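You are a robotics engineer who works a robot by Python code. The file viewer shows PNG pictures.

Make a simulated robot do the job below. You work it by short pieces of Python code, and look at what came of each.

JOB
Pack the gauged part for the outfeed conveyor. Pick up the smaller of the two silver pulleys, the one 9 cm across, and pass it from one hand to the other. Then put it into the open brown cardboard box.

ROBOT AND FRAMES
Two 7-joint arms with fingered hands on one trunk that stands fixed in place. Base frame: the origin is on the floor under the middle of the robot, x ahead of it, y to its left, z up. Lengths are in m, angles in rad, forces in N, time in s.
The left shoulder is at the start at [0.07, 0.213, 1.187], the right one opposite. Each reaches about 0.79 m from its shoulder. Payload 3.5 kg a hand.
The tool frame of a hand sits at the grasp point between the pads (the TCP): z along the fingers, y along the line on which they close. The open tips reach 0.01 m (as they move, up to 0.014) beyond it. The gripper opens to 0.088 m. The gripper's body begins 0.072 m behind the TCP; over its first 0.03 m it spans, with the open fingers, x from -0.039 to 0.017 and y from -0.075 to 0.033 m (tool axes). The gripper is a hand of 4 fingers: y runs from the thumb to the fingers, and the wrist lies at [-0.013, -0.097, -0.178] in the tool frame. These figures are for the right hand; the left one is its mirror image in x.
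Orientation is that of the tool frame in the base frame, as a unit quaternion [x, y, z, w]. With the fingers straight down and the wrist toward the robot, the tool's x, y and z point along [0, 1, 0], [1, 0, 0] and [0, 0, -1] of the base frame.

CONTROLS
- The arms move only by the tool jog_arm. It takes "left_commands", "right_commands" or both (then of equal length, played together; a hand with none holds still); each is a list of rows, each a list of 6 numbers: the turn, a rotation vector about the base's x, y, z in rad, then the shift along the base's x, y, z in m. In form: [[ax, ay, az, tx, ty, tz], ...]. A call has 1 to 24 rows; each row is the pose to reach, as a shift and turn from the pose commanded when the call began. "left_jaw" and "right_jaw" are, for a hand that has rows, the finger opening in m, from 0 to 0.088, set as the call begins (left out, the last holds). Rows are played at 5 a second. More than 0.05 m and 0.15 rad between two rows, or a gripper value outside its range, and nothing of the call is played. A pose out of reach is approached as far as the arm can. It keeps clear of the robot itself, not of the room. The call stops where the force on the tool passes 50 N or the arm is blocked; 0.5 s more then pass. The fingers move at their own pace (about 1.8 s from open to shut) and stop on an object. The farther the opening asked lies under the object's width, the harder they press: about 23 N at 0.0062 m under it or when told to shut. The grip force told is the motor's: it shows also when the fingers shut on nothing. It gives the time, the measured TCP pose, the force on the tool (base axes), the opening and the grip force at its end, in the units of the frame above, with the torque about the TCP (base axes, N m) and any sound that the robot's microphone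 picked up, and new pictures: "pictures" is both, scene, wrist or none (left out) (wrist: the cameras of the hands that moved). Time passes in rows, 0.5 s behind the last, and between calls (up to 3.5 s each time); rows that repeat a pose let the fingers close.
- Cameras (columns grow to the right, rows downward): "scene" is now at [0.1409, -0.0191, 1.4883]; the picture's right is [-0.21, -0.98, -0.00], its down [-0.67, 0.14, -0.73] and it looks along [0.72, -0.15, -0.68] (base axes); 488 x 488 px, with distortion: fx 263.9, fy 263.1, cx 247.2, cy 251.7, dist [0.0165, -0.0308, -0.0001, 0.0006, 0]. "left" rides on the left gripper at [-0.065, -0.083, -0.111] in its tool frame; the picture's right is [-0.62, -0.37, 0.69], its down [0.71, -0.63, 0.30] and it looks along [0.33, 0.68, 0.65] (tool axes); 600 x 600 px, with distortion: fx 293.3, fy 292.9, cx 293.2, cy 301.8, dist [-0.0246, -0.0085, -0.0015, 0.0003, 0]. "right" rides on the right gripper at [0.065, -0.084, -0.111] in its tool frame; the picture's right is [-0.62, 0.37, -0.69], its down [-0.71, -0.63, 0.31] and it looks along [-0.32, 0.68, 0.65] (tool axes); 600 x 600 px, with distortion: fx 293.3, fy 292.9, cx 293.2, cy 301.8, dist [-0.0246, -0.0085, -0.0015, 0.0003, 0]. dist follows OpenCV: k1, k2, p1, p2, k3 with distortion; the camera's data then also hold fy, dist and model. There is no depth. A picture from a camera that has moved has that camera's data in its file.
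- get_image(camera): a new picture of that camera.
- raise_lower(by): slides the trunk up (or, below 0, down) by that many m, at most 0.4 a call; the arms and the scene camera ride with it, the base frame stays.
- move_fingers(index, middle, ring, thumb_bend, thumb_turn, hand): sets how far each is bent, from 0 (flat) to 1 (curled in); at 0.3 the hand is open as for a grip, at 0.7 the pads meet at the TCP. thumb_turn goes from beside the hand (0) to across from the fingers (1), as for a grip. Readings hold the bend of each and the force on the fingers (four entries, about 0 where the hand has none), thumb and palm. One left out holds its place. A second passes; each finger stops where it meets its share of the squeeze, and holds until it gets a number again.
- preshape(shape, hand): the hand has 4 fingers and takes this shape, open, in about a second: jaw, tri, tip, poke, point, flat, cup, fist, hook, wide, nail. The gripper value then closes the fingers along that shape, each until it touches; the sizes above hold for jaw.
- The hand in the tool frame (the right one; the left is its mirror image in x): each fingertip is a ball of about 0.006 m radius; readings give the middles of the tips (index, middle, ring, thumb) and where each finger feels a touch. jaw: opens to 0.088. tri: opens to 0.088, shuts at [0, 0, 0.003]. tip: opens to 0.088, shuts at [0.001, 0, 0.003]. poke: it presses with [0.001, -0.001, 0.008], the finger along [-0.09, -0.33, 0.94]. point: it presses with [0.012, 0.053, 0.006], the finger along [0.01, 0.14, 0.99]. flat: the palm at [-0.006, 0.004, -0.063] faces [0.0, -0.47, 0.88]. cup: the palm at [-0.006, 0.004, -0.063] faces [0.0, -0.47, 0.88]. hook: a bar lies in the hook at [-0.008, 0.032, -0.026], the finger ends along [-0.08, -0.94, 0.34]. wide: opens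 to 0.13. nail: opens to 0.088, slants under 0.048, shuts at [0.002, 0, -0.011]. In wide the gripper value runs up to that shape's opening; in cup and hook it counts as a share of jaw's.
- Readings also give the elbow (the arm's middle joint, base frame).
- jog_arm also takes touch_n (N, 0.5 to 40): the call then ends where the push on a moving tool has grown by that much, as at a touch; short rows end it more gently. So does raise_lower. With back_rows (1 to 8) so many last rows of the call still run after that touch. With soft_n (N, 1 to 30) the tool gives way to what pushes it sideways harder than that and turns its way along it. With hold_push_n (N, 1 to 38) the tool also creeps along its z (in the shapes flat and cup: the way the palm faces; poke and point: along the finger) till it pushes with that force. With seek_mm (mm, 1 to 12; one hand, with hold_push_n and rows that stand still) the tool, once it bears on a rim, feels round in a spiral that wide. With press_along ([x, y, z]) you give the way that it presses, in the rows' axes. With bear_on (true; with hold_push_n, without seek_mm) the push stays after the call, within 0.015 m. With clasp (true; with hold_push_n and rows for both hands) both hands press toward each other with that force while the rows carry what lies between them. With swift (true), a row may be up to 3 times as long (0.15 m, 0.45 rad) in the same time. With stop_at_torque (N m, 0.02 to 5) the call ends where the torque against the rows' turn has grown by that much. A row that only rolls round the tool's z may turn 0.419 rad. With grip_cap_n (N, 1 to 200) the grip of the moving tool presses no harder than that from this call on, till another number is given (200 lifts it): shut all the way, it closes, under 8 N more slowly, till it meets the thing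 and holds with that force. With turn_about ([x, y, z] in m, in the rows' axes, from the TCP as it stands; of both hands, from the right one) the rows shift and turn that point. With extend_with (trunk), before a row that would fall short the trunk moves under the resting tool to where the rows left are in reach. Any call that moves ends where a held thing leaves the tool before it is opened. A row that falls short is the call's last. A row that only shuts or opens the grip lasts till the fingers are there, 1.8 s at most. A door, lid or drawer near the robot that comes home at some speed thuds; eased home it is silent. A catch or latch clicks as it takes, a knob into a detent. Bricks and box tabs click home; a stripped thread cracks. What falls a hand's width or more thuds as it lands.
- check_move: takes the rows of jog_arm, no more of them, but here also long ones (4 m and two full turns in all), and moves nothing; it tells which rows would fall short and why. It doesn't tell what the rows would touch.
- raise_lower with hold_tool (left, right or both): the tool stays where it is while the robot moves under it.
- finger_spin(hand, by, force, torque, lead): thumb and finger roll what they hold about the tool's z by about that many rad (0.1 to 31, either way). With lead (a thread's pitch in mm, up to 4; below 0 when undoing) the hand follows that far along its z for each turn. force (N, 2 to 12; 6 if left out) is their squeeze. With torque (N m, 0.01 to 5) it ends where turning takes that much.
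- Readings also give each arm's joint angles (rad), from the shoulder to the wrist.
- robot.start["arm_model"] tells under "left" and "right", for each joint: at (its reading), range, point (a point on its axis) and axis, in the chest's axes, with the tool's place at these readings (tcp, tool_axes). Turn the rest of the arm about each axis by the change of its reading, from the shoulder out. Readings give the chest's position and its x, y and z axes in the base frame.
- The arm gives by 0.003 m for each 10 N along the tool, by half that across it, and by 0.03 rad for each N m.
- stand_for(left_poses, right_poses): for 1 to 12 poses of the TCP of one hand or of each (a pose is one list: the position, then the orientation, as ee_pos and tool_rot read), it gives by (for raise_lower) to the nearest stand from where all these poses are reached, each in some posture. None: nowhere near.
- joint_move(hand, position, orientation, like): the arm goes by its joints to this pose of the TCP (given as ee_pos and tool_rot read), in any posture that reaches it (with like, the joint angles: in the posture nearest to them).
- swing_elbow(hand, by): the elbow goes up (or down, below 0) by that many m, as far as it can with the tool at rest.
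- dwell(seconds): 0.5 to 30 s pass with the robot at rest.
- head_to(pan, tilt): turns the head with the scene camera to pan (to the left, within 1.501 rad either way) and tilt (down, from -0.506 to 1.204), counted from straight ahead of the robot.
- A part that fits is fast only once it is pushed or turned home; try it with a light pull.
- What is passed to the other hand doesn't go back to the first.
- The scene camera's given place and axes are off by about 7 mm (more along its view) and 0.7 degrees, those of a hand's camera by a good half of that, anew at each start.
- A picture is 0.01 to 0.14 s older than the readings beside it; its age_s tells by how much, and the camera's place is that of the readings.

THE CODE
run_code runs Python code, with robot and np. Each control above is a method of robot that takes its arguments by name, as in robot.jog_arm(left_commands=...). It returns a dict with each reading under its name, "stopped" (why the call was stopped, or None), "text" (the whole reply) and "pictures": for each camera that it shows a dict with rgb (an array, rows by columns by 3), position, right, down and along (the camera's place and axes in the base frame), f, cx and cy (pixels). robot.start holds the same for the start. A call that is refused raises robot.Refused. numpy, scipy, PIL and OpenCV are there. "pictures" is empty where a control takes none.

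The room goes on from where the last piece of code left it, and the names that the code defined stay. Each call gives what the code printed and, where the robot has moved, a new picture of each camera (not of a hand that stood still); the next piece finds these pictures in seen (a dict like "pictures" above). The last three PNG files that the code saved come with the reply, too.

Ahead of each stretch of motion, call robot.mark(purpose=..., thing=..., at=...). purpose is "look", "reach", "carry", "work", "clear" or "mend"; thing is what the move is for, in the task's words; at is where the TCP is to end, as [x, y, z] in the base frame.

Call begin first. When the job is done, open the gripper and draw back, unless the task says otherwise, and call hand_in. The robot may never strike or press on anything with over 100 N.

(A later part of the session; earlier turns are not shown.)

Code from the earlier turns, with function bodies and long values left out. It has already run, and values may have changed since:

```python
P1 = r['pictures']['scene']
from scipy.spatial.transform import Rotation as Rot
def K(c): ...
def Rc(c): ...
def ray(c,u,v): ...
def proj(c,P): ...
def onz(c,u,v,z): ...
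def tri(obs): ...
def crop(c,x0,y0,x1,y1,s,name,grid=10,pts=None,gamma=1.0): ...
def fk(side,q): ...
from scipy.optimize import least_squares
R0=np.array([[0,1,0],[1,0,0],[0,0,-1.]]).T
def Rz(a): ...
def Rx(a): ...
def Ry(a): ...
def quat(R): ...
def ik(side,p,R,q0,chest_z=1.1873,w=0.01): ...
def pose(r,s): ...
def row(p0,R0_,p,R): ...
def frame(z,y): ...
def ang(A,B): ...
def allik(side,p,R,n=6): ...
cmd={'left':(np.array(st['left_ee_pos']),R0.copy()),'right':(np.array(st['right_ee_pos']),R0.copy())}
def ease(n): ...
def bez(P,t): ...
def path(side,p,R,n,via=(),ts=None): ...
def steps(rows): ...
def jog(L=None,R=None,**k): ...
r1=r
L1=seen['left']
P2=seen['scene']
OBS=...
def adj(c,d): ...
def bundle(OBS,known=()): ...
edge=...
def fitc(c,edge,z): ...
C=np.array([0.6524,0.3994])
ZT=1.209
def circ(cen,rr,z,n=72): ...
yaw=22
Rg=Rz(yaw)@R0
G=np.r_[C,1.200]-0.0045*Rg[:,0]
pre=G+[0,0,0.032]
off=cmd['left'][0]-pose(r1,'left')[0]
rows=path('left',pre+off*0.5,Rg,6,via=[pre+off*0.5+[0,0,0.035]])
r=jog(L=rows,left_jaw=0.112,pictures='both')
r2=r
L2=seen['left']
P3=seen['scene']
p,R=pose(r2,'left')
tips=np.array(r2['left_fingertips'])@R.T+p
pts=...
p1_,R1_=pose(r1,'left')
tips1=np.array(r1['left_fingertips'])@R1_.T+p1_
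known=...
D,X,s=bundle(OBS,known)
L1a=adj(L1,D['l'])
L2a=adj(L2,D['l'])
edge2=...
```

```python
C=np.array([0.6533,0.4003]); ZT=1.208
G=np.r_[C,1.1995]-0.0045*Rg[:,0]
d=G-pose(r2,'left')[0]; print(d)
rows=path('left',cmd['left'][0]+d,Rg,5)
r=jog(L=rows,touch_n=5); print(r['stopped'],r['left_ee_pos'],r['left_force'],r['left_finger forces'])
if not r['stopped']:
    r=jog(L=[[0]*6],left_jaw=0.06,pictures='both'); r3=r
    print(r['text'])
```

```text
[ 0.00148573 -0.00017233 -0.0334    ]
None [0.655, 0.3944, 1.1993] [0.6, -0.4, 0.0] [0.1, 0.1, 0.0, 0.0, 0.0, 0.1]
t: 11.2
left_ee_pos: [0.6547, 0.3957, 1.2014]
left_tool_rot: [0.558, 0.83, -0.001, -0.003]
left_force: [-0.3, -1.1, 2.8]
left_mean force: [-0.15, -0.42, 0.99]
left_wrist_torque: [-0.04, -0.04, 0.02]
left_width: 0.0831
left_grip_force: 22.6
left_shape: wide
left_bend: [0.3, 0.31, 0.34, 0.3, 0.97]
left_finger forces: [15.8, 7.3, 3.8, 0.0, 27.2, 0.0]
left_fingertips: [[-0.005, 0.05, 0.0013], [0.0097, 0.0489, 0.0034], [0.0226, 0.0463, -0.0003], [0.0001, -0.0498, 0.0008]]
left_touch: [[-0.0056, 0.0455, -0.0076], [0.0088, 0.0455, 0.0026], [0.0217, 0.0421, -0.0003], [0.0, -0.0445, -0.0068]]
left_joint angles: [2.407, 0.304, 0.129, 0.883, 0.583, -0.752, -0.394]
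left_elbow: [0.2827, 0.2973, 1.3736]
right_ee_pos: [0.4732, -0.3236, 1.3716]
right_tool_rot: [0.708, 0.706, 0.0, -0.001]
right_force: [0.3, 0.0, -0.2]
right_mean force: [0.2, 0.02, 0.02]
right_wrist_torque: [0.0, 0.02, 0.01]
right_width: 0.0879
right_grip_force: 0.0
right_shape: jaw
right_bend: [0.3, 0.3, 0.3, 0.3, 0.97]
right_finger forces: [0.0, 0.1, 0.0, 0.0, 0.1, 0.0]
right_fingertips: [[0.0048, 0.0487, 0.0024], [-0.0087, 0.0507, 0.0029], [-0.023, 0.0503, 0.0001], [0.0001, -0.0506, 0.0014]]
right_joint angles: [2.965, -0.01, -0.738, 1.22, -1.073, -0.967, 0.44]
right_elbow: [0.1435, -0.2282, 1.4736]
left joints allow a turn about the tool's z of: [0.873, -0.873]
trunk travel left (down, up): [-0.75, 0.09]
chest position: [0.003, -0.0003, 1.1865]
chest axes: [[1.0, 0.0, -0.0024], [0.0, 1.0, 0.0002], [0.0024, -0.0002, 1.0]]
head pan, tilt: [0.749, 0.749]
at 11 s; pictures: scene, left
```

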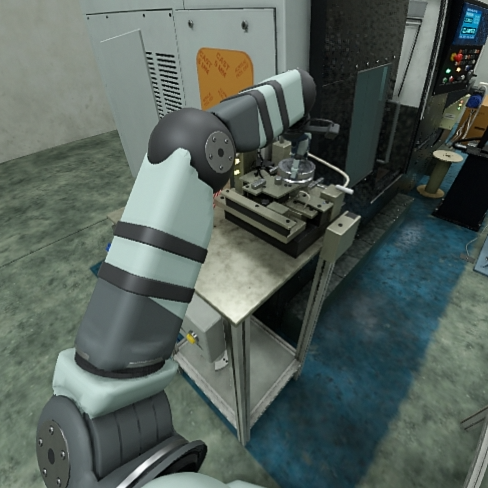

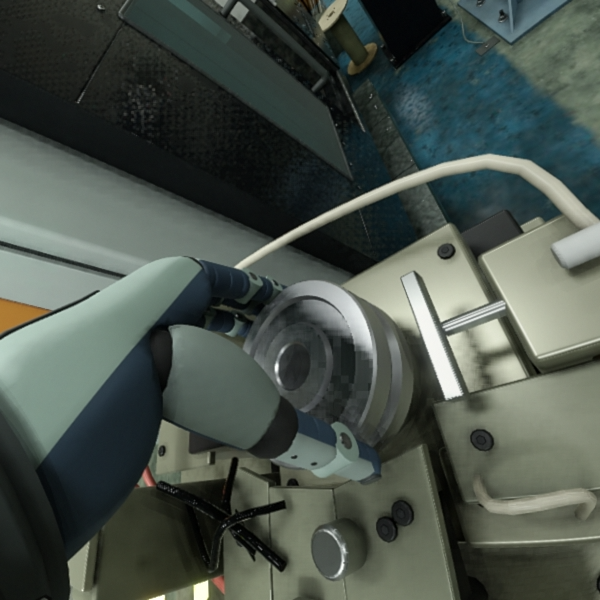

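```python
L3=seen['left']
robot.mark(purpose="carry", thing="the smaller silver pulley", at=[0.655,0.396,1.255])
rows=path('left',cmd['left'][0]+[0,0,0.055],Rg,8)
r=jog(L=rows,pictures='both'); r4=r
print(r['text'])
```

```text
t: 13.9
left_ee_pos: [0.6566, 0.3953, 1.2558]
left_tool_rot: [0.558, 0.83, 0.001, 0.0]
left_force: [0.3, -0.3, -5.4]
left_wrist_torque: [-0.04, -0.05, -0.01]
left_width: 0.0877
left_grip_force: 22.8
left_shape: wide
left_bend: [0.29, 0.31, 0.35, 0.3, 0.97]
left_finger forces: [17.4, 7.0, 3.8, 0.0, 27.1, 0.0]
left_fingertips: [[-0.0053, 0.0506, 0.0015], [0.0095, 0.0477, 0.0036], [0.0228, 0.0448, 0.0005], [0.0001, -0.0498, 0.0008]]
left_touch: [[-0.0052, 0.0441, -0.0036], [0.0089, 0.0448, 0.0039], [0.0224, 0.0424, -0.0006], [0.0003, -0.0444, -0.0065]]
left_joint angles: [2.367, 0.237, 0.065, 0.632, 0.618, -0.972, -0.45]
left_elbow: [0.2919, 0.2797, 1.3713]
right_ee_pos: [0.4752, -0.3226, 1.3713]
right_tool_rot: [0.708, 0.706, -0.001, -0.001]
right_force: [-0.9, -0.7, 0.6]
right_wrist_torque: [0.01, 0.0, 0.0]
right_width: 0.0879
right_grip_force: 0.0
right_shape: jaw
right_bend: [0.3, 0.3, 0.3, 0.3, 0.97]
right_finger forces: [0.1, 0.1, 0.0, 0.1, 0.0, 0.0]
right_fingertips: [[0.0048, 0.0487, 0.0024], [-0.0087, 0.0507, 0.0029], [-0.023, 0.0503, 0.0001], [0.0001, -0.0506, 0.0014]]
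right_joint angles: [2.969, -0.014, -0.744, 1.229, -1.075, -0.963, 0.436]
right_elbow: [0.1395, -0.2319, 1.476]
left joints allow a turn about the tool's z of: [0.524, -0.524]
trunk travel left (down, up): [-0.75, 0.09]
chest position: [0.005, 0.0016, 1.1881]
chest axes: [[1.0, 0.0, -0.004], [0.0, 1.0, -0.0007], [0.004, 0.0007, 1.0]]
head pan, tilt: [0.749, 0.749]
at 14 s; pictures: scene, left
```

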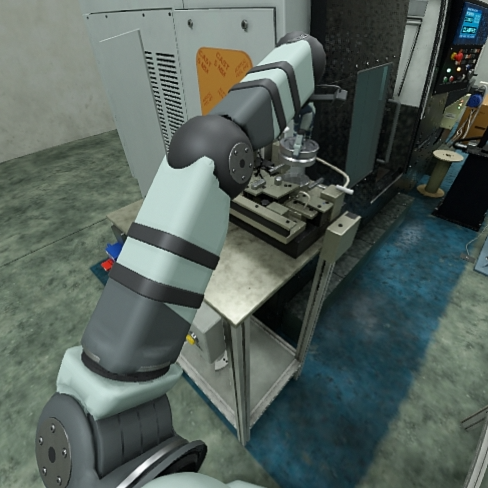

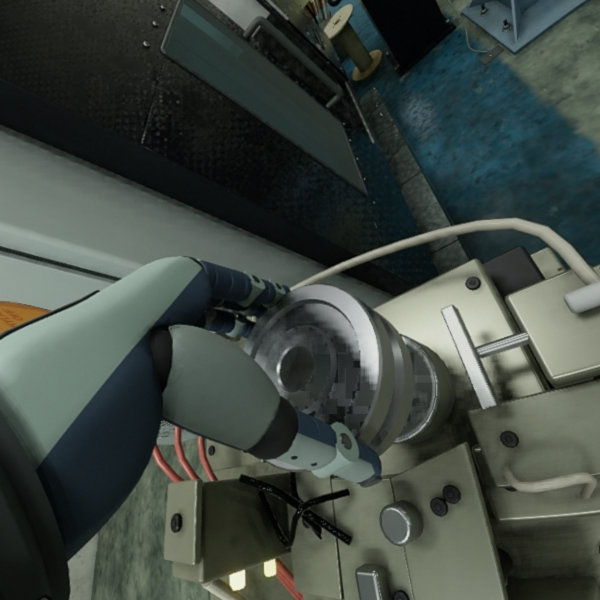

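```python
L4=seen['left'];P4=seen['scene']
crop(L3,230,265,430,475,4.5,'a.png',grid=10,gamma=0.75)
crop(L4,230,265,430,475,4.5,'b.png',grid=10,gamma=0.75)
crop(P4,265,105,335,195,10,'c.png')
```

```text
at 14 s; pictures: a.png, b.png, c.png
```

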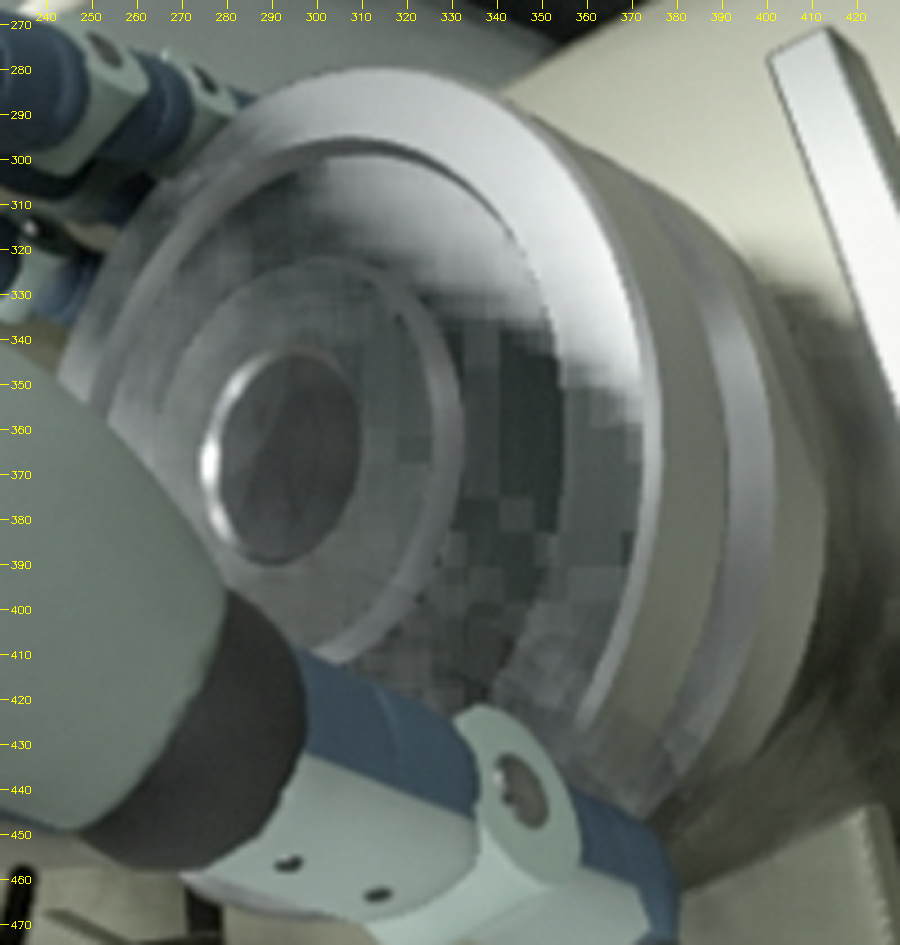

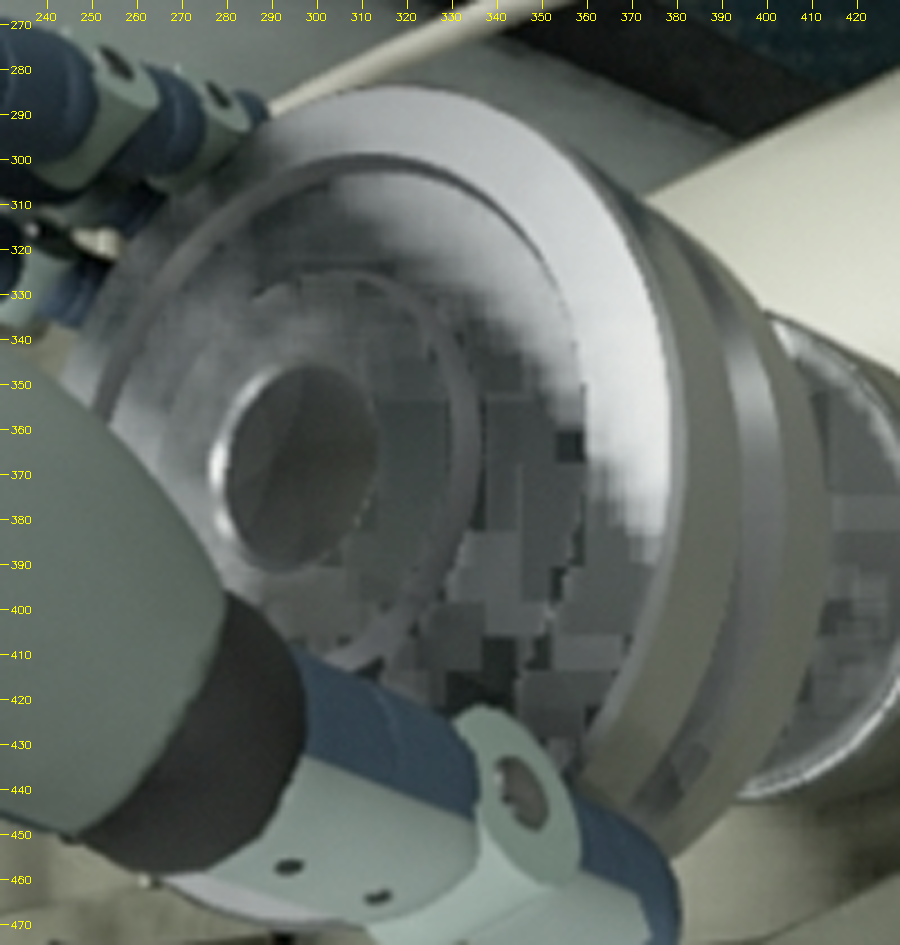

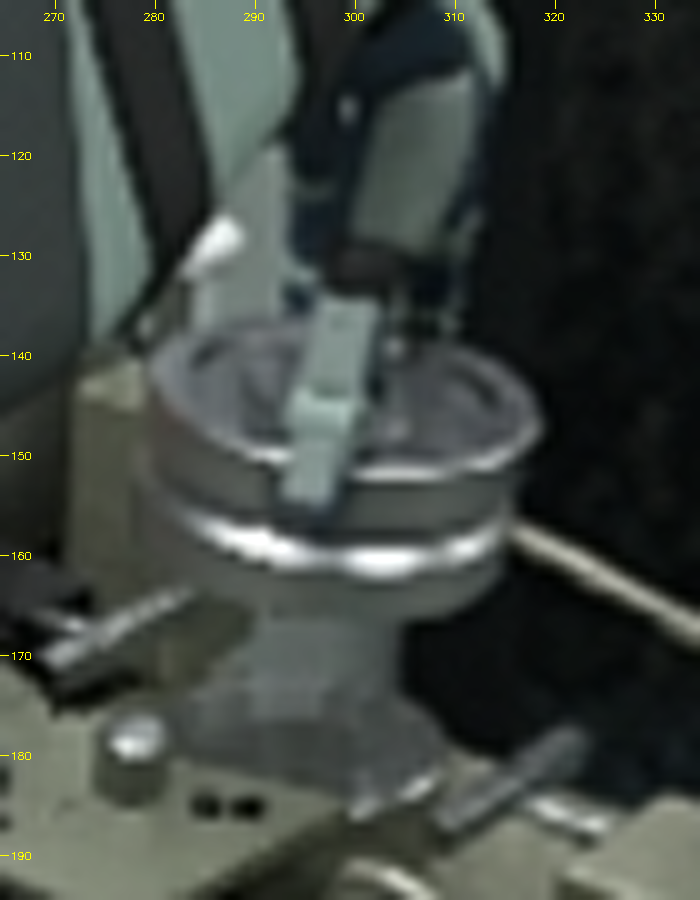

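```python
def basis(n):
    n=n/np.linalg.norm(n); a=np.cross(n,[0.3,0.5,0.81]); a/=np.linalg.norm(a); return n,a,np.cross(n,a)
def ring(c,n,rr,h,N=180):
    n,a,b=basis(n); t=np.linspace(0,2*np.pi,N,endpoint=False)
    return c+n*h+rr*(np.outer(np.cos(t),a)+np.outer(np.sin(t),b))
def dist_curve(pix,uv):
    A=uv;B=np.roll(uv,-1,0);d=B-A; out=[]
    for p in pix:
        t=np.clip(((p-A)*d).sum(1)/(d*d).sum(1),0,1); q=A+d*t[:,None]; e=np.linalg.norm(q-p,axis=1); i=e.argmin()
        out.append(e[i]*np.sign(d[i,0]*(p-A[i])[1]-d[i,1]*(p-A[i])[0]))
    return np.array(out)
TH=0.036
def fitpose(items,c0,n0):
    n0,a,b=basis(np.array(n0,float))
    def f(x):
        n=n0+a*x[3]+b*x[4]
        return np.concatenate([dist_curve(np.array(pix,float),proj(cam,ring(c0+x[:3],n,rr,h))) for cam,pix,rr,h in items])
    s=least_squares(f,np.zeros(5),x_scale=[.001]*3+[.02]*2,diff_step=None)
    n=n0+a*s.x[3]+b*s.x[4]; return c0+s.x[:3],n/np.linalg.norm(n),np.sqrt(np.mean(s.fun**2))
top3=[(243,347),(255,320),(284,290),(300,281.5),(315,279.3),(333,282.5),(350,293),(365,312),(374,335),(377,365),(374,395),(362,425),(285,467)]
bot3=[(385,312),(400,330),(410,353),(413,378),(410,405),(400,430)]
top4=[(243.5,346),(255,324),(290,290.5),(305,284.7),(320,283),(338,286.3),(355,297),(370,316),(379,340),(382,365),(378,396),(365,428),(285,468),(270,462)]
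bot4=[(390,320),(403,338),(411,358),(413.5,380),(409,410),(395,440),(383,453)]
for nm,cam,rr_,top,bot in (('before',L3,r3,top3,bot3),('after',L4,r4,top4,bot4)):
    ca=adj(cam,D['l']); p,R=pose(rr_,'left')
    c,n,e=fitpose([(ca,top,0.045,-TH/2),(ca,bot,0.045,TH/2)],p+R@[0.0045,0,0.011],R[:,2])
    print(nm,'centre tool',((c-p)@R).round(4),'axis tool',(n@R).round(3),'rms',round(e,2),c.round(4))
```

```text
before centre tool [ 0.0051 -0.0001  0.0121] axis tool [0.008 0.006 1.   ] rms 0.46 [0.6526 0.4004 1.1893]
after centre tool [ 0.0059 -0.0019  0.014 ] axis tool [ 0.062 -0.002  0.998] rms 0.55 [0.6526 0.4001 1.2418]
at 14 s; pictures: none, as the robot has not moved
```

```python
ca=adj(L4,D['l']); p,R=pose(r4,'left')
def onx(u,v,x):
    o,d=ray(ca,u,v); o=(o-p)@R; d=d@R; return (o+d*(x-o[0])/d[0]).round(4)
for nm,(u,v,x) in {'thumb pin':(345.5,440,-0.008),'pad top1':(297,409,0),'pad top2':(329,425,0),'pad dist':(370,447,0),'pad end':(381,470,0),'end':(372,482,0),'band':(280,396,0),'thenar':(262,364,0),'thenar2':(230,337,0),'idx dip pin':(278,286,-0.011),'idx pip pin':(256,278.5,-0.012)}.items(): print(nm,onx(u,v,x))
cT=np.array([0.0059,-0.0019,0.014])
Hc=np.array([0.51,0.0,1.30])
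RLh=frame([0,-1,0],[0,0,-1]); pLh=Hc-RLh@cT
RRh=frame([0,1,0],[1,0,0]); pRh=Hc-RRh@np.array([-0.005,0,0.0])
pRpre=pRh-RRh[:,2]*0.07
n=23
rowsL=path('left',pLh,RLh,n,via=[[0.63,0.38,1.31],[0.53,0.20,1.31]])
rowsR=path('right',pRpre,RRh,n,via=[[0.49,-0.22,1.31]])
print(steps(rowsL),steps(rowsR))
print(robot.check_move(left_commands=rowsL,right_commands=rowsR)['text'])
for side,rows in(('left',rowsL),('right',rowsR)):
    q=np.array(r4[side+'_joint angles'])
    for i,w in enumerate(rows):
        Rw=Rot.from_rotvec(w[:3]).as_matrix()@cmd[side][1]; pw=cmd[side][0]+w[3:]
        q,e,er,m=ik(side,pw,Rw,q)
        if i%3==1: print(side,i,pw.round(3),q.round(2),round(e,4),round(m,2),(fk(side,q)[2][3]+[0,0,1.187]).round(2),'g_tool',(np.array([0,0,-1])@Rw).round(2))
```

```text
thumb pin [-0.008  -0.0474 -0.0163]
pad top1 [ 0.     -0.0298 -0.0237]
pad top2 [ 0.     -0.0364 -0.0087]
pad dist [ 0.     -0.0467  0.0124]
pad end [ 0.     -0.0564  0.0106]
end [ 0.     -0.0598 -0.0003]
band [ 0.     -0.0245 -0.0301]
thenar [ 0.     -0.0093 -0.0328]
thenar2 [ 0.      0.0024 -0.0451]
idx dip pin [-0.011   0.0446 -0.0067]
idx pip pin [-0.012   0.0394 -0.026 ]
(np.float64(0.0334), np.float64(0.129)) (np.float64(0.0182), np.float64(0.107))
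left hand would fall short: row 6, 7, 8, 9, 10, 11 (row 6: the arm is stretched; short by 0.006 m and 0.052 rad; another posture of the arm reaches the last pose; with extend_with the robot looks for a place from which the rows are in reach)
left fingertips at the last pose, as now bent (base frame): [[0.519, 0.013, 1.248], [0.503, 0.011, 1.25], [0.49, 0.015, 1.253], [0.513, 0.014, 1.348]]
right fingertips at the last pose, as now bent (base frame): [[0.557, -0.068, 1.31], [0.558, -0.067, 1.296], [0.558, -0.07, 1.282], [0.458, -0.068, 1.305]]
left 1 [0.656 0.393 1.257] [ 2.31  0.22  0.01  0.52  0.57 -1.09 -0.4 ] 0.0 0.48 [0.3  0.28 1.36] g_tool [0.02 0.03 1.  ]
left 4 [0.646 0.383 1.271] [ 2.18  0.25 -0.17  0.21  0.1  -1.45  0.11] 0.0003 0.18 [0.32 0.29 1.33] g_tool [0.09 0.16 0.98]
left 7 [0.623 0.35  1.288] [ 2.21  0.27 -0.1   0.2  -0.   -1.66  0.42] 0.0072 0.16 [0.31 0.29 1.33] g_tool [0.19 0.38 0.9 ]
left 10 [0.588 0.283 1.3  ] [ 2.22  0.25  0.1   0.2   0.   -1.9   0.77] 0.002 0.11 [0.31 0.28 1.34] g_tool [0.25 0.64 0.72]
left 13 [0.553 0.192 1.304] [ 2.52  0.29  0.34  0.83  0.34 -1.68  0.92] 0.0 0.33 [0.26 0.29 1.4 ] g_tool [0.22 0.85 0.47]
left 16 [0.528 0.101 1.303] [ 2.52  0.46  0.79  1.16  0.59 -1.4   1.19] 0.0 0.44 [0.24 0.33 1.4 ] g_tool [0.13 0.97 0.22]
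left 19 [0.518 0.037 1.3  ] [ 2.38  0.57  1.15  1.35  0.62 -1.13  1.49] 0.0 0.59 [0.26 0.35 1.37] g_tool [0.04 1.   0.06]
left 22 [0.516 0.014 1.298] [ 2.31  0.59  1.25  1.41  0.6  -1.04  1.6 ] 0.0 0.66 [0.27 0.36 1.36] g_tool [-0.  1.  0.]
right 1 [ 0.475 -0.32   1.37 ] [ 2.97  0.01 -0.72  1.22 -1.07 -0.97  0.46] 0.0 0.0 [ 0.14 -0.23  1.47] g_tool [-0.03  0.    1.  ]
right 4 [ 0.478 -0.3    1.359] [ 2.97  0.04 -0.69  1.26 -1.12 -0.92  0.56] 0.0 0.0 [ 0.14 -0.24  1.47] g_tool [-0.18  0.    0.98]
right 7 [ 0.483 -0.264  1.343] [ 2.97  0.08 -0.64  1.37 -1.18 -0.79  0.69] 0.0 0.0 [ 0.14 -0.25  1.47] g_tool [-0.41  0.    0.91]
right 10 [ 0.49  -0.217  1.327] [ 2.97  0.12 -0.58  1.55 -1.19 -0.58  0.77] 0.0 0.0 [ 0.14 -0.26  1.47] g_tool [-0.67  0.    0.74]
right 13 [ 0.497 -0.165  1.315] [ 2.94  0.16 -0.48  1.74 -1.18 -0.33  0.8 ] 0.0 0.03 [ 0.15 -0.27  1.47] g_tool [-0.87  0.    0.5 ]
right 16 [ 0.504 -0.116  1.308] [ 2.87  0.19 -0.36  1.88 -1.19 -0.07  0.8 ] 0.0 0.09 [ 0.17 -0.28  1.46] g_tool [-0.97  0.    0.25]
right 19 [ 0.508 -0.082  1.306] [ 2.8   0.21 -0.24  1.95 -1.21  0.12  0.78] 0.0 0.17 [ 0.19 -0.28  1.45] g_tool [-1.    0.    0.06]
right 22 [ 0.51  -0.07   1.305] [ 2.76  0.22 -0.2   1.97 -1.22  0.19  0.77] 0.0 0.2 [ 0.2  -0.28  1.44] g_tool [-1.  0. -0.]
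at 14 s; pictures: scene
```

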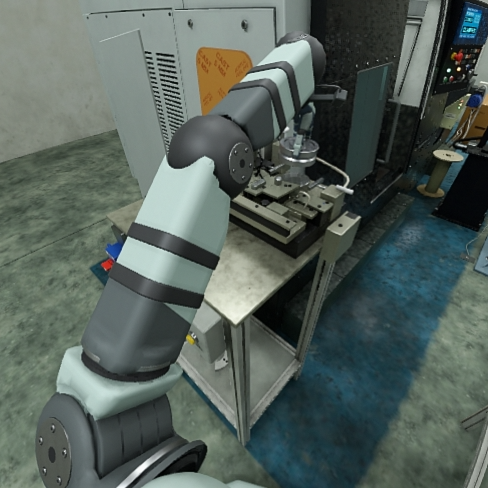

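```python
def trap(n,start=0,acc=5,end=None):
    end=n if end is None else end
    v=np.zeros(n); m=end-start
    for i in range(m):
        a=min((i+0.5)/acc,(m-i-0.5)/acc,1); v[start+i]=0.5-0.5*np.cos(np.pi*a) if a<1 else 1
    return np.cumsum(v)/v.sum()
def path2(side,p,R,tp,tr,via=()):
    p0,Ra=cmd[side]; rv=Rot.from_matrix(R@Ra.T).as_rotvec()
    return [list(rv*b)+list(bez([p0,*via,p],a)-p0) for a,b in zip(tp,tr)]
def roll(a): return [np.cos(np.radians(a)),0,np.sin(np.radians(a))]
def sim(side,rows,q):
    q=np.array(q)
    for i,w in enumerate(rows):
        Rw=Rot.from_rotvec(w[:3]).as_matrix()@cmd[side][1]; pw=cmd[side][0]+w[3:]
        q,e,er,m=ik(side,pw,Rw,q)
        if i%3==2: print(side,i,pw.round(3),q.round(2),round(e,4),round(m,2),(fk(side,q)[2][3]+[0,0,1.187]).round(2),'g',(np.array([0,0,-1])@Rw).round(2))
    return q
Hc=np.array([0.45,0.0,1.27])
RLh=frame([0,-1,0],roll(-118)); pLh=Hc-RLh@cT
RRh=frame([0,1,0],roll(-62)); pRh=Hc-RRh@np.array([-0.005,0,0.009])
pRpre=pRh-RRh[:,2]*0.06
n=24
rowsL=path2('left',pLh,RLh,trap(n,0,4),trap(n,3,5),via=[[0.56,0.36,1.295],[0.46,0.22,1.28]])
rowsR=path2('right',pRpre,RRh,trap(n,0,8),trap(n,0,6),via=[[0.45,-0.22,1.28]])
print(steps(rowsL),steps(rowsR))
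print(robot.check_move(left_commands=rowsL,right_commands=rowsR)['text'])
qL=sim('left',rowsL,r4['left_joint angles']); qR=sim('right',rowsR,r4['right_joint angles'])
# right arm on to the grip and the box
Rb=Rz(-15)@R0
print(robot.check_move(left_commands=[row(*cmd['left'],pLh,RLh)]*2,right_commands=[row(*cmd['right'],pRpre,RRh),row(*cmd['right'],pRh,RRh)])['text'])
print(robot.check_move(right_commands=[row(*cmd['right'],pRh,RRh),row(*cmd['right'],[0.37,-0.565,1.08],Rb),row(*cmd['right'],[0.37,-0.565,0.93],Rb)])['text'])
```

```text
(np.float64(0.0287), np.float64(0.135)) (np.float64(0.0177), np.float64(0.102))
every row is in reach
left fingertips at the last pose, as now bent (base frame): [[0.433, 0.013, 1.219], [0.42, 0.011, 1.228], [0.41, 0.015, 1.237], [0.475, 0.014, 1.31]]
right fingertips at the last pose, as now bent (base frame): [[0.48, -0.067, 1.232], [0.468, -0.066, 1.224], [0.456, -0.069, 1.218], [0.429, -0.067, 1.317]]
left 2 [0.643 0.388 1.26 ] [ 2.44  0.24  0.09  0.74  0.65 -0.93 -0.46] 0.0 0.53 [0.27 0.28 1.39] g [ 0. -0.  1.]
left 5 [0.6   0.361 1.272] [ 2.59  0.22  0.12  0.94  0.77 -0.94 -0.42] 0.0 0.37 [0.24 0.28 1.42] g [0.02 0.07 1.  ]
left 8 [0.559 0.321 1.279] [ 2.53  0.09 -0.06  0.79  0.84 -1.4  -0.27] 0.0 0.44 [0.26 0.24 1.41] g [0.08 0.36 0.93]
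left 11 [0.522 0.269 1.281] [ 2.49  0.02 -0.19  0.77  0.83 -1.8  -0.04] 0.0 0.21 [0.27 0.22 1.4 ] g [0.05 0.64 0.77]
left 14 [0.491 0.204 1.278] [ 2.53  0.   -0.1   0.91  0.92 -2.01  0.2 ] 0.0 0.0 [0.26 0.22 1.41] g [-0.06  0.84  0.54]
left 17 [0.468 0.129 1.274] [ 2.56  0.1   0.26  1.08  1.21 -2.01  0.43] 0.0 0.0 [0.25 0.24 1.42] g [-0.23  0.93  0.28]
left 20 [0.456 0.046 1.268] [ 2.43  0.14  0.63  1.03  1.47 -2.01  0.66] 0.0133 0.0 [0.28 0.24 1.4 ] g [-0.42  0.91  0.05]
left 23 [0.454 0.014 1.266] [ 2.36  0.1   0.72  0.95  1.47 -2.01  0.79] 0.0206 0.0 [0.29 0.23 1.38] g [-0.47  0.88  0.  ]
right 2 [ 0.473 -0.32   1.368] [ 2.96  0.02 -0.7   1.21 -1.07 -1.01  0.49] 0.0 0.0 [ 0.14 -0.24  1.47] g [-0.04  0.03  1.  ]
right 5 [ 0.468 -0.296  1.349] [ 2.97  0.09 -0.57  1.23 -1.04 -1.12  0.71] 0.0 0.0 [ 0.14 -0.25  1.47] g [-0.22  0.16  0.96]
right 8 [ 0.462 -0.254  1.323] [ 2.97  0.13 -0.48  1.34 -1.07 -1.12  1.  ] 0.0 0.0 [ 0.14 -0.26  1.47] g [-0.4   0.33  0.86]
right 11 [ 0.457 -0.208  1.301] [ 2.97  0.16 -0.4   1.48 -1.08 -1.04  1.26] 0.0 0.0 [ 0.14 -0.27  1.47] g [-0.52  0.5   0.69]
right 14 [ 0.454 -0.159  1.285] [ 2.97  0.17 -0.34  1.64 -1.08 -0.91  1.48] 0.0 0.0 [ 0.14 -0.27  1.47] g [-0.58  0.66  0.48]
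right 17 [ 0.454 -0.108  1.276] [ 2.97  0.18 -0.25  1.8  -1.04 -0.72  1.67] 0.0 0.0 [ 0.14 -0.27  1.47] g [-0.56  0.79  0.24]
right 20 [ 0.454 -0.075  1.273] [ 2.96  0.2  -0.19  1.92 -1.01 -0.55  1.8 ] 0.0 0.01 [ 0.15 -0.28  1.47] g [-0.49  0.87  0.04]
right 23 [ 0.454 -0.069  1.272] [ 2.96  0.21 -0.17  1.95 -1.01 -0.51  1.83] 0.0 0.01 [ 0.15 -0.28  1.47] g [-0.47  0.88 -0.  ]
every row is in reach
left fingertips at the last pose, as now bent (base frame): [[0.433, 0.013, 1.219], [0.42, 0.011, 1.228], [0.41, 0.015, 1.237], [0.475, 0.014, 1.31]]
right fingertips at the last pose, as now bent (base frame): [[0.48, -0.007, 1.232], [0.468, -0.006, 1.224], [0.456, -0.009, 1.218], [0.429, -0.007, 1.317]]
every row is in reach
right fingertips at the last pose, as now bent (base frame): [[0.417, -0.572, 0.929], [0.414, -0.586, 0.928], [0.41, -0.6, 0.931], [0.32, -0.552, 0.929]]
at 14 s; pictures: scene
```

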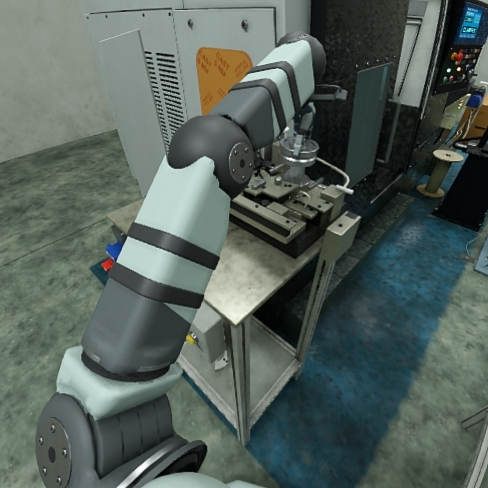

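```python
RLh=frame([0,-1,0],roll(-113)); pLh=Hc-RLh@cT
RRh=frame([0,1,0],roll(-58)); pRh=Hc-RRh@np.array([-0.005,0,0.009])
pRpre=pRh-RRh[:,2]*0.06
rowsL=path2('left',pLh,RLh,trap(n,0,4),trap(n,3,5),via=[[0.56,0.36,1.295],[0.46,0.22,1.28]])
rowsR=path2('right',pRpre,RRh,trap(n,0,8),trap(n,0,6),via=[[0.45,-0.22,1.28]])
t=robot.check_move(left_commands=rowsL,right_commands=rowsR)['text']; print(steps(rowsL),steps(rowsR),t)
assert t.startswith('every row')
robot.mark(purpose="carry", thing="the smaller silver pulley, to the other hand", at=pLh.tolist())
robot.preshape(shape='wide',hand='right')
r=jog(L=rowsL,R=rowsR,right_jaw=0.115,pictures='wrist'); r5=r
print(r['text']); print(pLh,quat(RLh),pRpre,quat(RRh))
```

```text
(np.float64(0.0287), np.float64(0.132)) (np.float64(0.0177), np.float64(0.1)) every row is in reach
left fingertips at the last pose, as now bent (base frame): [[0.438, 0.013, 1.218], [0.424, 0.011, 1.226], [0.413, 0.015, 1.234], [0.472, 0.014, 1.312]]
right fingertips at the last pose, as now bent (base frame): [[0.482, -0.067, 1.234], [0.471, -0.066, 1.226], [0.459, -0.069, 1.218], [0.426, -0.067, 1.315]]
t: 21.0
left_ee_pos: [0.4515, 0.0162, 1.2655]
left_tool_rot: [-0.141, 0.693, -0.693, -0.142]
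left_force: [-0.1, 0.6, -6.4]
left_wrist_torque: [0.1, -0.06, -0.02]
left_width: 0.0857
left_grip_force: 23.1
left_shape: wide
left_bend: [0.29, 0.31, 0.34, 0.31, 0.97]
left_finger forces: [16.0, 7.7, 6.2, 0.0, 23.2, 0.0]
left_fingertips: [[-0.0046, 0.0506, 0.0011], [0.0093, 0.0492, 0.0036], [0.0228, 0.0456, 0.0], [0.0002, -0.048, 0.0018]]
left_touch: [[-0.0046, 0.0448, -0.0011], [0.0085, 0.0455, 0.0028], [0.022, 0.043, -0.0003], [0.0004, -0.0436, -0.001]]
left_joint angles: [1.984, 0.667, 1.794, 1.529, 1.14, -1.012, 1.656]
left_elbow: [0.2958, 0.3707, 1.2924]
right_ee_pos: [0.4526, -0.0692, 1.2725]
right_tool_rot: [0.681, 0.197, 0.195, -0.678]
right_force: [0.1, 0.2, 0.3]
right_wrist_torque: [0.01, 0.0, 0.0]
right_width: 0.1151
right_grip_force: 0.1
right_shape: wide
right_bend: [0.21, 0.21, 0.19, 0.0, 1.0]
right_finger forces: [0.0, 0.1, 0.0, 0.0, 0.0, 0.0]
right_fingertips: [[0.0044, 0.0635, -0.0069], [-0.0095, 0.0645, -0.0052], [-0.0231, 0.0643, -0.0078], [0.0002, -0.0645, -0.0056]]
right_joint angles: [2.965, 0.138, -0.239, 1.983, -1.086, -0.431, 1.773]
right_elbow: [0.1503, -0.2578, 1.4717]
left joints allow a turn about the tool's z of: [6.109, -1.571]
right joints allow a turn about the tool's z of: [2.618, -3.665]
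trunk travel left (down, up): [-0.75, 0.09]
chest position: [0.0046, 0.001, 1.186]
chest axes: [[1.0, 0.0, -0.0034], [0.0, 1.0, -0.0003], [0.0034, 0.0003, 1.0]]
head pan, tilt: [0.749, 0.749]
[0.45468859 0.014      1.26594573] [-0.140974418377555, 0.6929114036896131, -0.6929114036896131, -0.140974418377555] [ 0.45424024 -0.069       1.2726496 ] [0.6797146636928664, 0.1949050434465294, 0.1949050434465294, -0.6797146636928664]
at 21 s; pictures: scene, right, left
```

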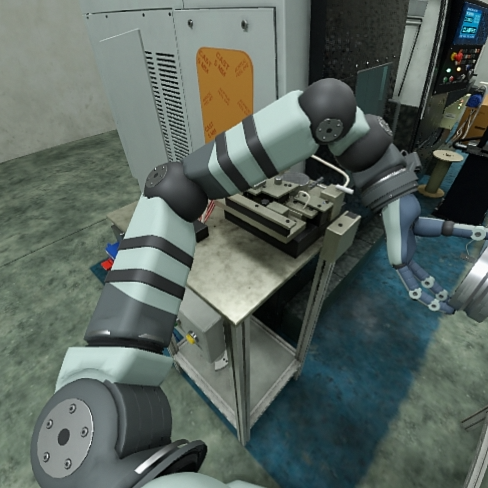

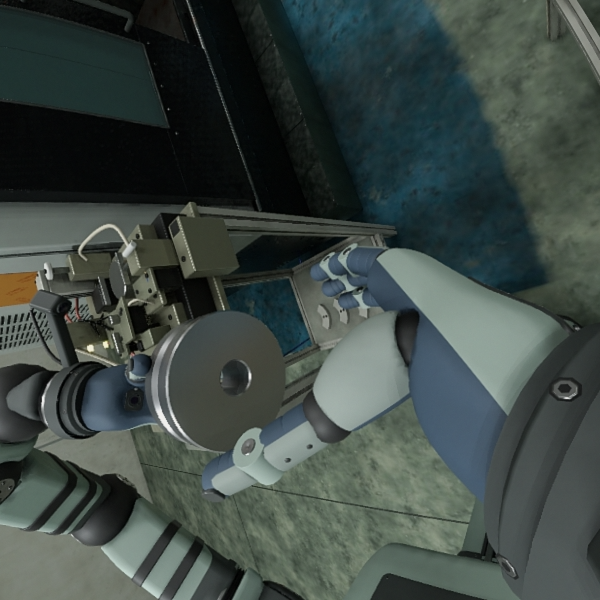

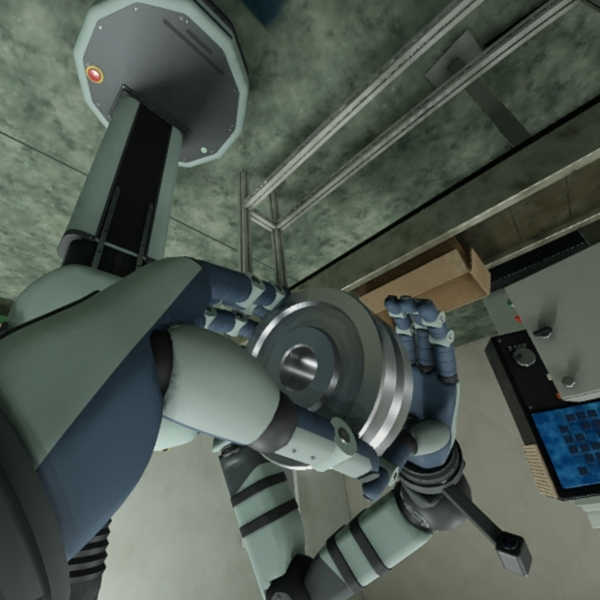

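```python
L5=seen['left'];R5=seen['right'];P5=seen['scene']
crop(L5,230,265,430,485,4.5,'a.png',grid=10,gamma=0.7)
crop(R5,120,290,310,470,5,'b.png',grid=10,gamma=0.7)
crop(P5,388,200,488,340,7,'c.png')
```

```text
at 21 s; pictures: a.png, b.png, c.png
```

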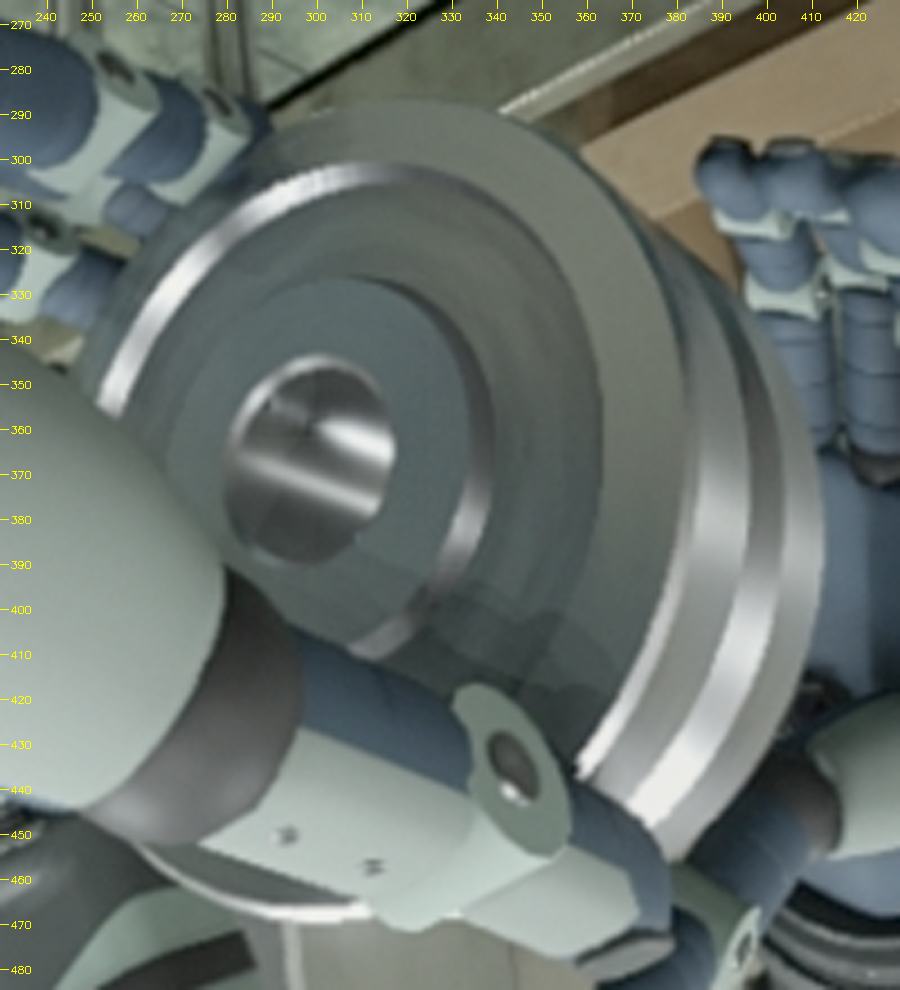

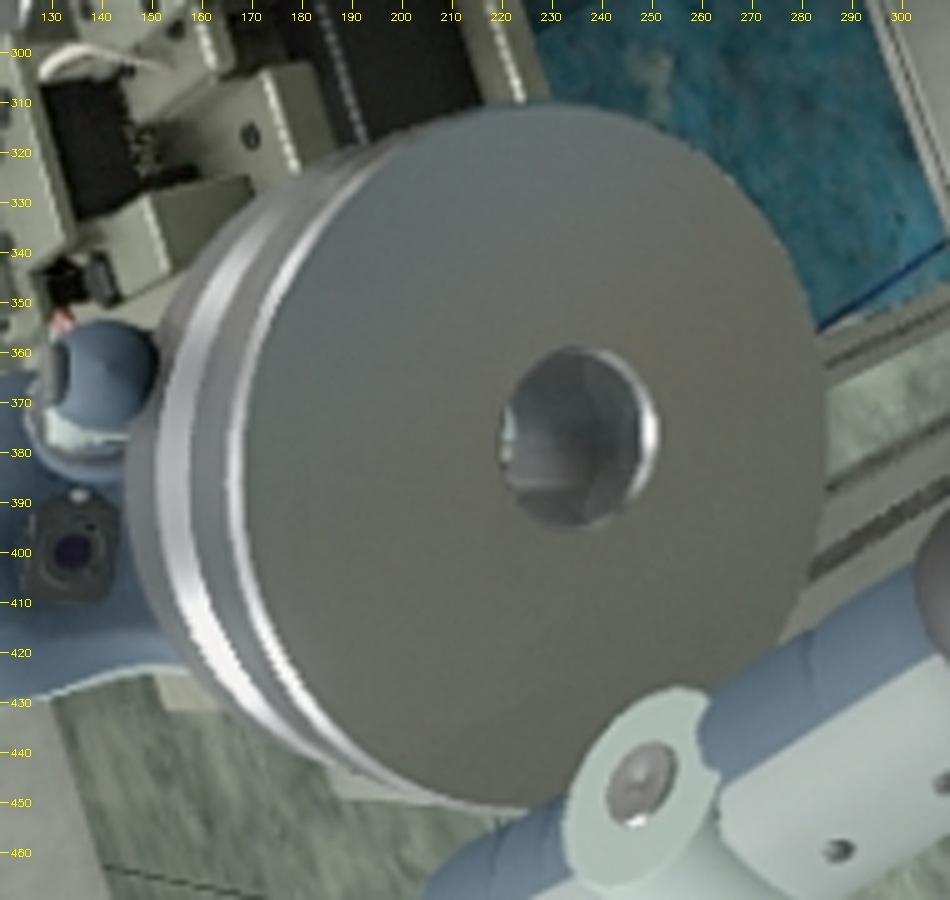

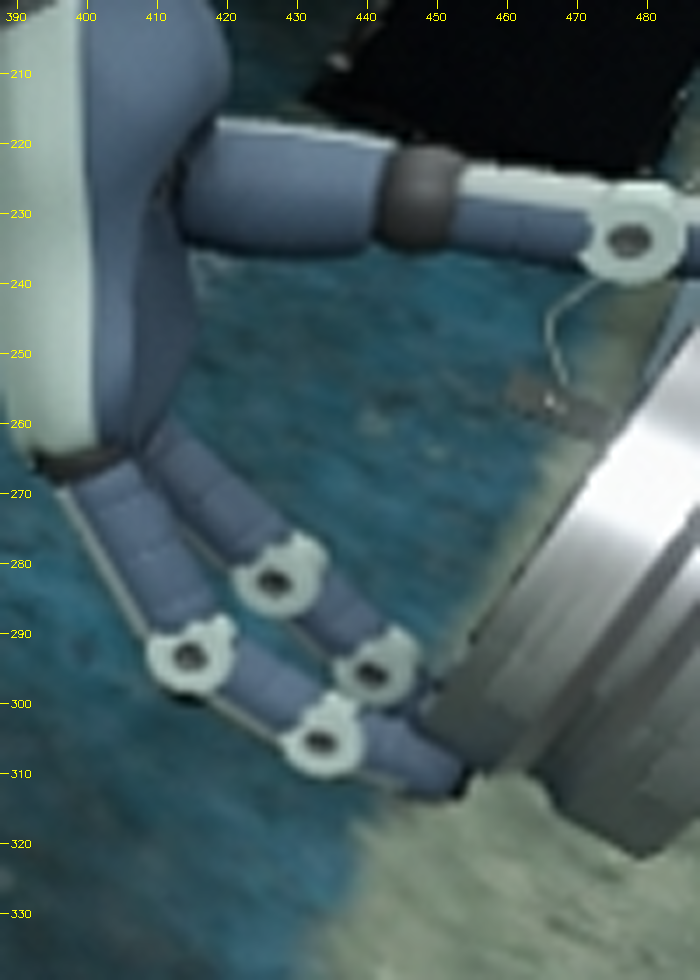

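```python
top5=[(246,347),(257,323),(292,292.5),(305,288),(320,286),(340,289),(357,298.5),(372,317),(382,341),(385.5,365),(381.5,398),(368,428),(300,469.5),(280,466),(265,458)]
bot5=[(390,322),(402,340),(410,360),(413,383),(409,410),(397,437),(385,452)]
faceR=[(230,310),(245,312.5),(260,319.5),(273,333),(282,353),(285.3,375),(283,398),(276,417),(222,451.3),(205,449),(186,438),(172,418),(165.5,395),(165.5,372),(171,350),(184,330),(205,315)]
backR=[(168,330),(157,344),(144.7,385),(147,403),(153,418),(165,432)]
pl,Rl=pose(r5,'left'); pr,Rr=pose(r5,'right')
Z=np.zeros(6)
res={}
for nm,items in {
 'L adj':[(adj(L5,D['l']),top5,0.045,-TH/2),(adj(L5,D['l']),bot5,0.045,TH/2)],
 'L raw':[(L5,top5,0.045,-TH/2),(L5,bot5,0.045,TH/2)],
 'R adj':[(adj(R5,D['r']),faceR,0.045,TH/2-0.0005),(adj(R5,D['r']),backR,0.045,-TH/2+0.001)],
 'R raw':[(R5,faceR,0.045,TH/2-0.0005),(R5,backR,0.045,-TH/2+0.001)]}.items():
    c,nn,e=fitpose(items,pl+Rl@cT,Rl[:,2]); res[nm]=(c,nn)
    print(nm,c.round(4),nn.round(3),'rms',round(e,2),'| in L tool',((c-pl)@Rl).round(4),(nn@Rl).round(3),'| in R tool',((c-pr)@Rr).round(4),(nn@Rr).round(3))
tl=np.array(r5['left_fingertips'])@Rl.T+pl; tr_=np.array(r5['right_fingertips'])@Rr.T+pr
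print('left tips in R cam',proj(R5,tl).round(1),proj(adj(R5,D['r']),tl).round(1))
print('right tips in L cam',proj(adj(L5,D['l']),tr_).round(1))
```

```text
L adj [ 4.4280e-01 -2.0000e-04  1.2673e+00] [-0.095 -0.995  0.035] rms 0.78 | in L tool [0.0087 0.0017 0.0164] [0.1   0.005 0.995] | in R tool [-0.0108 -0.001   0.069 ] [-0.066 -0.077 -0.995]
L raw [ 0.4465 -0.      1.2717] [-0.101 -0.995  0.016] rms 0.78 | in L tool [ 0.007  -0.0037  0.0162] [0.098 0.024 0.995] | in R tool [-0.0053 -0.0028  0.0692] [-0.081 -0.064 -0.995]
R adj [0.4443 0.0023 1.2725] [-0.104 -0.993  0.056] rms 0.48 | in L tool [ 0.0094 -0.0036  0.0139] [ 0.116 -0.011  0.993] | in R tool [-0.0068 -0.0047  0.0715] [-0.062 -0.099 -0.993]
R raw [0.4477 0.0045 1.2672] [-0.109 -0.992  0.061] rms 0.48 | in L tool [ 0.0042 -0.0001  0.0117] [ 0.122 -0.013  0.992] | in R tool [-0.0067  0.0016  0.0737] [-0.064 -0.106 -0.992]
left tips in R cam [[267.2 371.8]
 [268.1 388.3]
 [262.1 406. ]
 [144.7 367.5]] [[268.8 366.3]
 [269.7 382.4]
 [263.7 399.5]
 [150.4 360. ]]
right tips in L cam [[427.4 304.9]
 [408.  300.8]
 [392.8 300.2]
 [374.2 485.4]]
at 21 s; pictures: none, as the robot has not moved
```

```python
c5=pl+Rl@np.array([0.0078,0.0005,0.015]); n5=np.array([-0.10,-0.994,0.04]); n5/=np.linalg.norm(n5)
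RRh=frame(-n5,roll(-58)); pRh=c5-RRh@np.array([-0.006,0,0.0065])
offR=cmd['right'][0]-pr; print(c5,pRh,offR)
rowsR=path('right',pRh+offR,RRh,7,via=[pRh+offR-RRh[:,2]*0.035])
t=robot.check_move(right_commands=rowsR)['text']; print(steps(rowsR),t)
assert t.startswith('every row')
robot.mark(purpose="reach", thing="the smaller silver pulley in the left hand", at=pRh.tolist())
r=jog(R=rowsR); print(r['stopped'],r['right_ee_pos'],r['right_force'],r['right_finger forces'],r['left_force'],r.get('left_touch'))
ok=(not r['stopped']) and np.linalg.norm(np.array(r['right_ee_pos'])-pRh)<0.004 and max(r['right_finger forces'])<1.0
if ok:
    r=jog(R=[[0]*6],right_jaw=0.06,pictures='wrist')
r6=r; print(r['text'])
```

```text
[4.44107572e-01 1.21096135e-03 1.26810206e+00] [ 0.44853536 -0.00563438  1.27153513] [0.00164024 0.0002     0.0001496 ]
(np.float64(0.0142), np.float64(0.024)) every row is in reach
right fingertips at the last pose, as now bent (base frame): [[0.485, -0.017, 1.222], [0.473, -0.015, 1.213], [0.461, -0.017, 1.206], [0.414, -0.005, 1.326]]
None [0.4488, -0.0043, 1.2715] [-0.1, -0.3, 0.7] [0.0, 0.1, 0.0, 0.0, 0.0, 0.1] [-0.5, 0.1, -5.4] [[-0.0056, 0.0449, -0.0011], [0.0088, 0.0464, 0.0018], [0.0224, 0.043, 0.0011], [0.0007, -0.044, -0.0023]]
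t: 24.3
left_ee_pos: [0.4514, 0.0172, 1.2665]
left_tool_rot: [0.142, -0.692, 0.693, 0.143]
left_force: [-3.6, 2.7, -2.5]
left_mean force: [-0.87, 1.09, -4.42]
left_wrist_torque: [0.06, 0.0, -0.01]
left_width: 0.0869
left_grip_force: 23.3
left_shape: wide
left_bend: [0.29, 0.31, 0.33, 0.3, 0.98]
left_finger forces: [15.2, 7.7, 5.4, 0.0, 22.6, 0.0]
left_fingertips: [[-0.0046, 0.0506, 0.0011], [0.0093, 0.0492, 0.0036], [0.0229, 0.0455, 0.0006], [0.001, -0.0482, 0.0025]]
left_touch: [[-0.004, 0.0453, -0.0005], [0.0087, 0.0463, 0.003], [0.0221, 0.0422, 0.0011], [0.001, -0.044, -0.0022]]
left_joint angles: [1.986, 0.665, 1.792, 1.525, 1.141, -1.016, 1.655]
left_elbow: [0.2965, 0.3736, 1.2935]
right_ee_pos: [0.4488, -0.0049, 1.2713]
right_tool_rot: [0.704, 0.165, 0.225, -0.653]
right_force: [3.0, -2.6, 0.2]
right_mean force: [0.9, -1.13, -0.06]
right_wrist_torque: [-0.05, -0.05, -0.06]
right_width: 0.0915
right_grip_force: 22.8
right_shape: wide
right_bend: [0.31, 0.32, 0.34, 0.38, 0.97]
right_finger forces: [15.8, 7.1, 1.9, 0.1, 20.7, 0.1]
right_fingertips: [[0.0045, 0.0495, 0.002], [-0.01, 0.0483, 0.0032], [-0.0233, 0.0457, 0.0005], [-0.0004, -0.0486, 0.0015]]
right_touch: [[0.0048, 0.0436, -0.0104], [-0.0101, 0.0451, 0.0029], [-0.0223, 0.0412, -0.0003], [0.0002, -0.0449, -0.0115]]
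right_joint angles: [2.971, -0.33, -0.394, 2.019, -1.37, -0.134, 2.012]
right_elbow: [0.1439, -0.1278, 1.4592]
right joints allow a turn about the tool's z of: [0.873, 0.0]
trunk travel left (down, up): [-0.75, 0.09]
chest position: [0.0042, 0.0005, 1.1866]
chest axes: [[1.0, 0.0, -0.0035], [0.0, 1.0, -0.0007], [0.0035, 0.0007, 1.0]]
head pan, tilt: [0.749, 0.749]
at 24 s; pictures: scene, right
```

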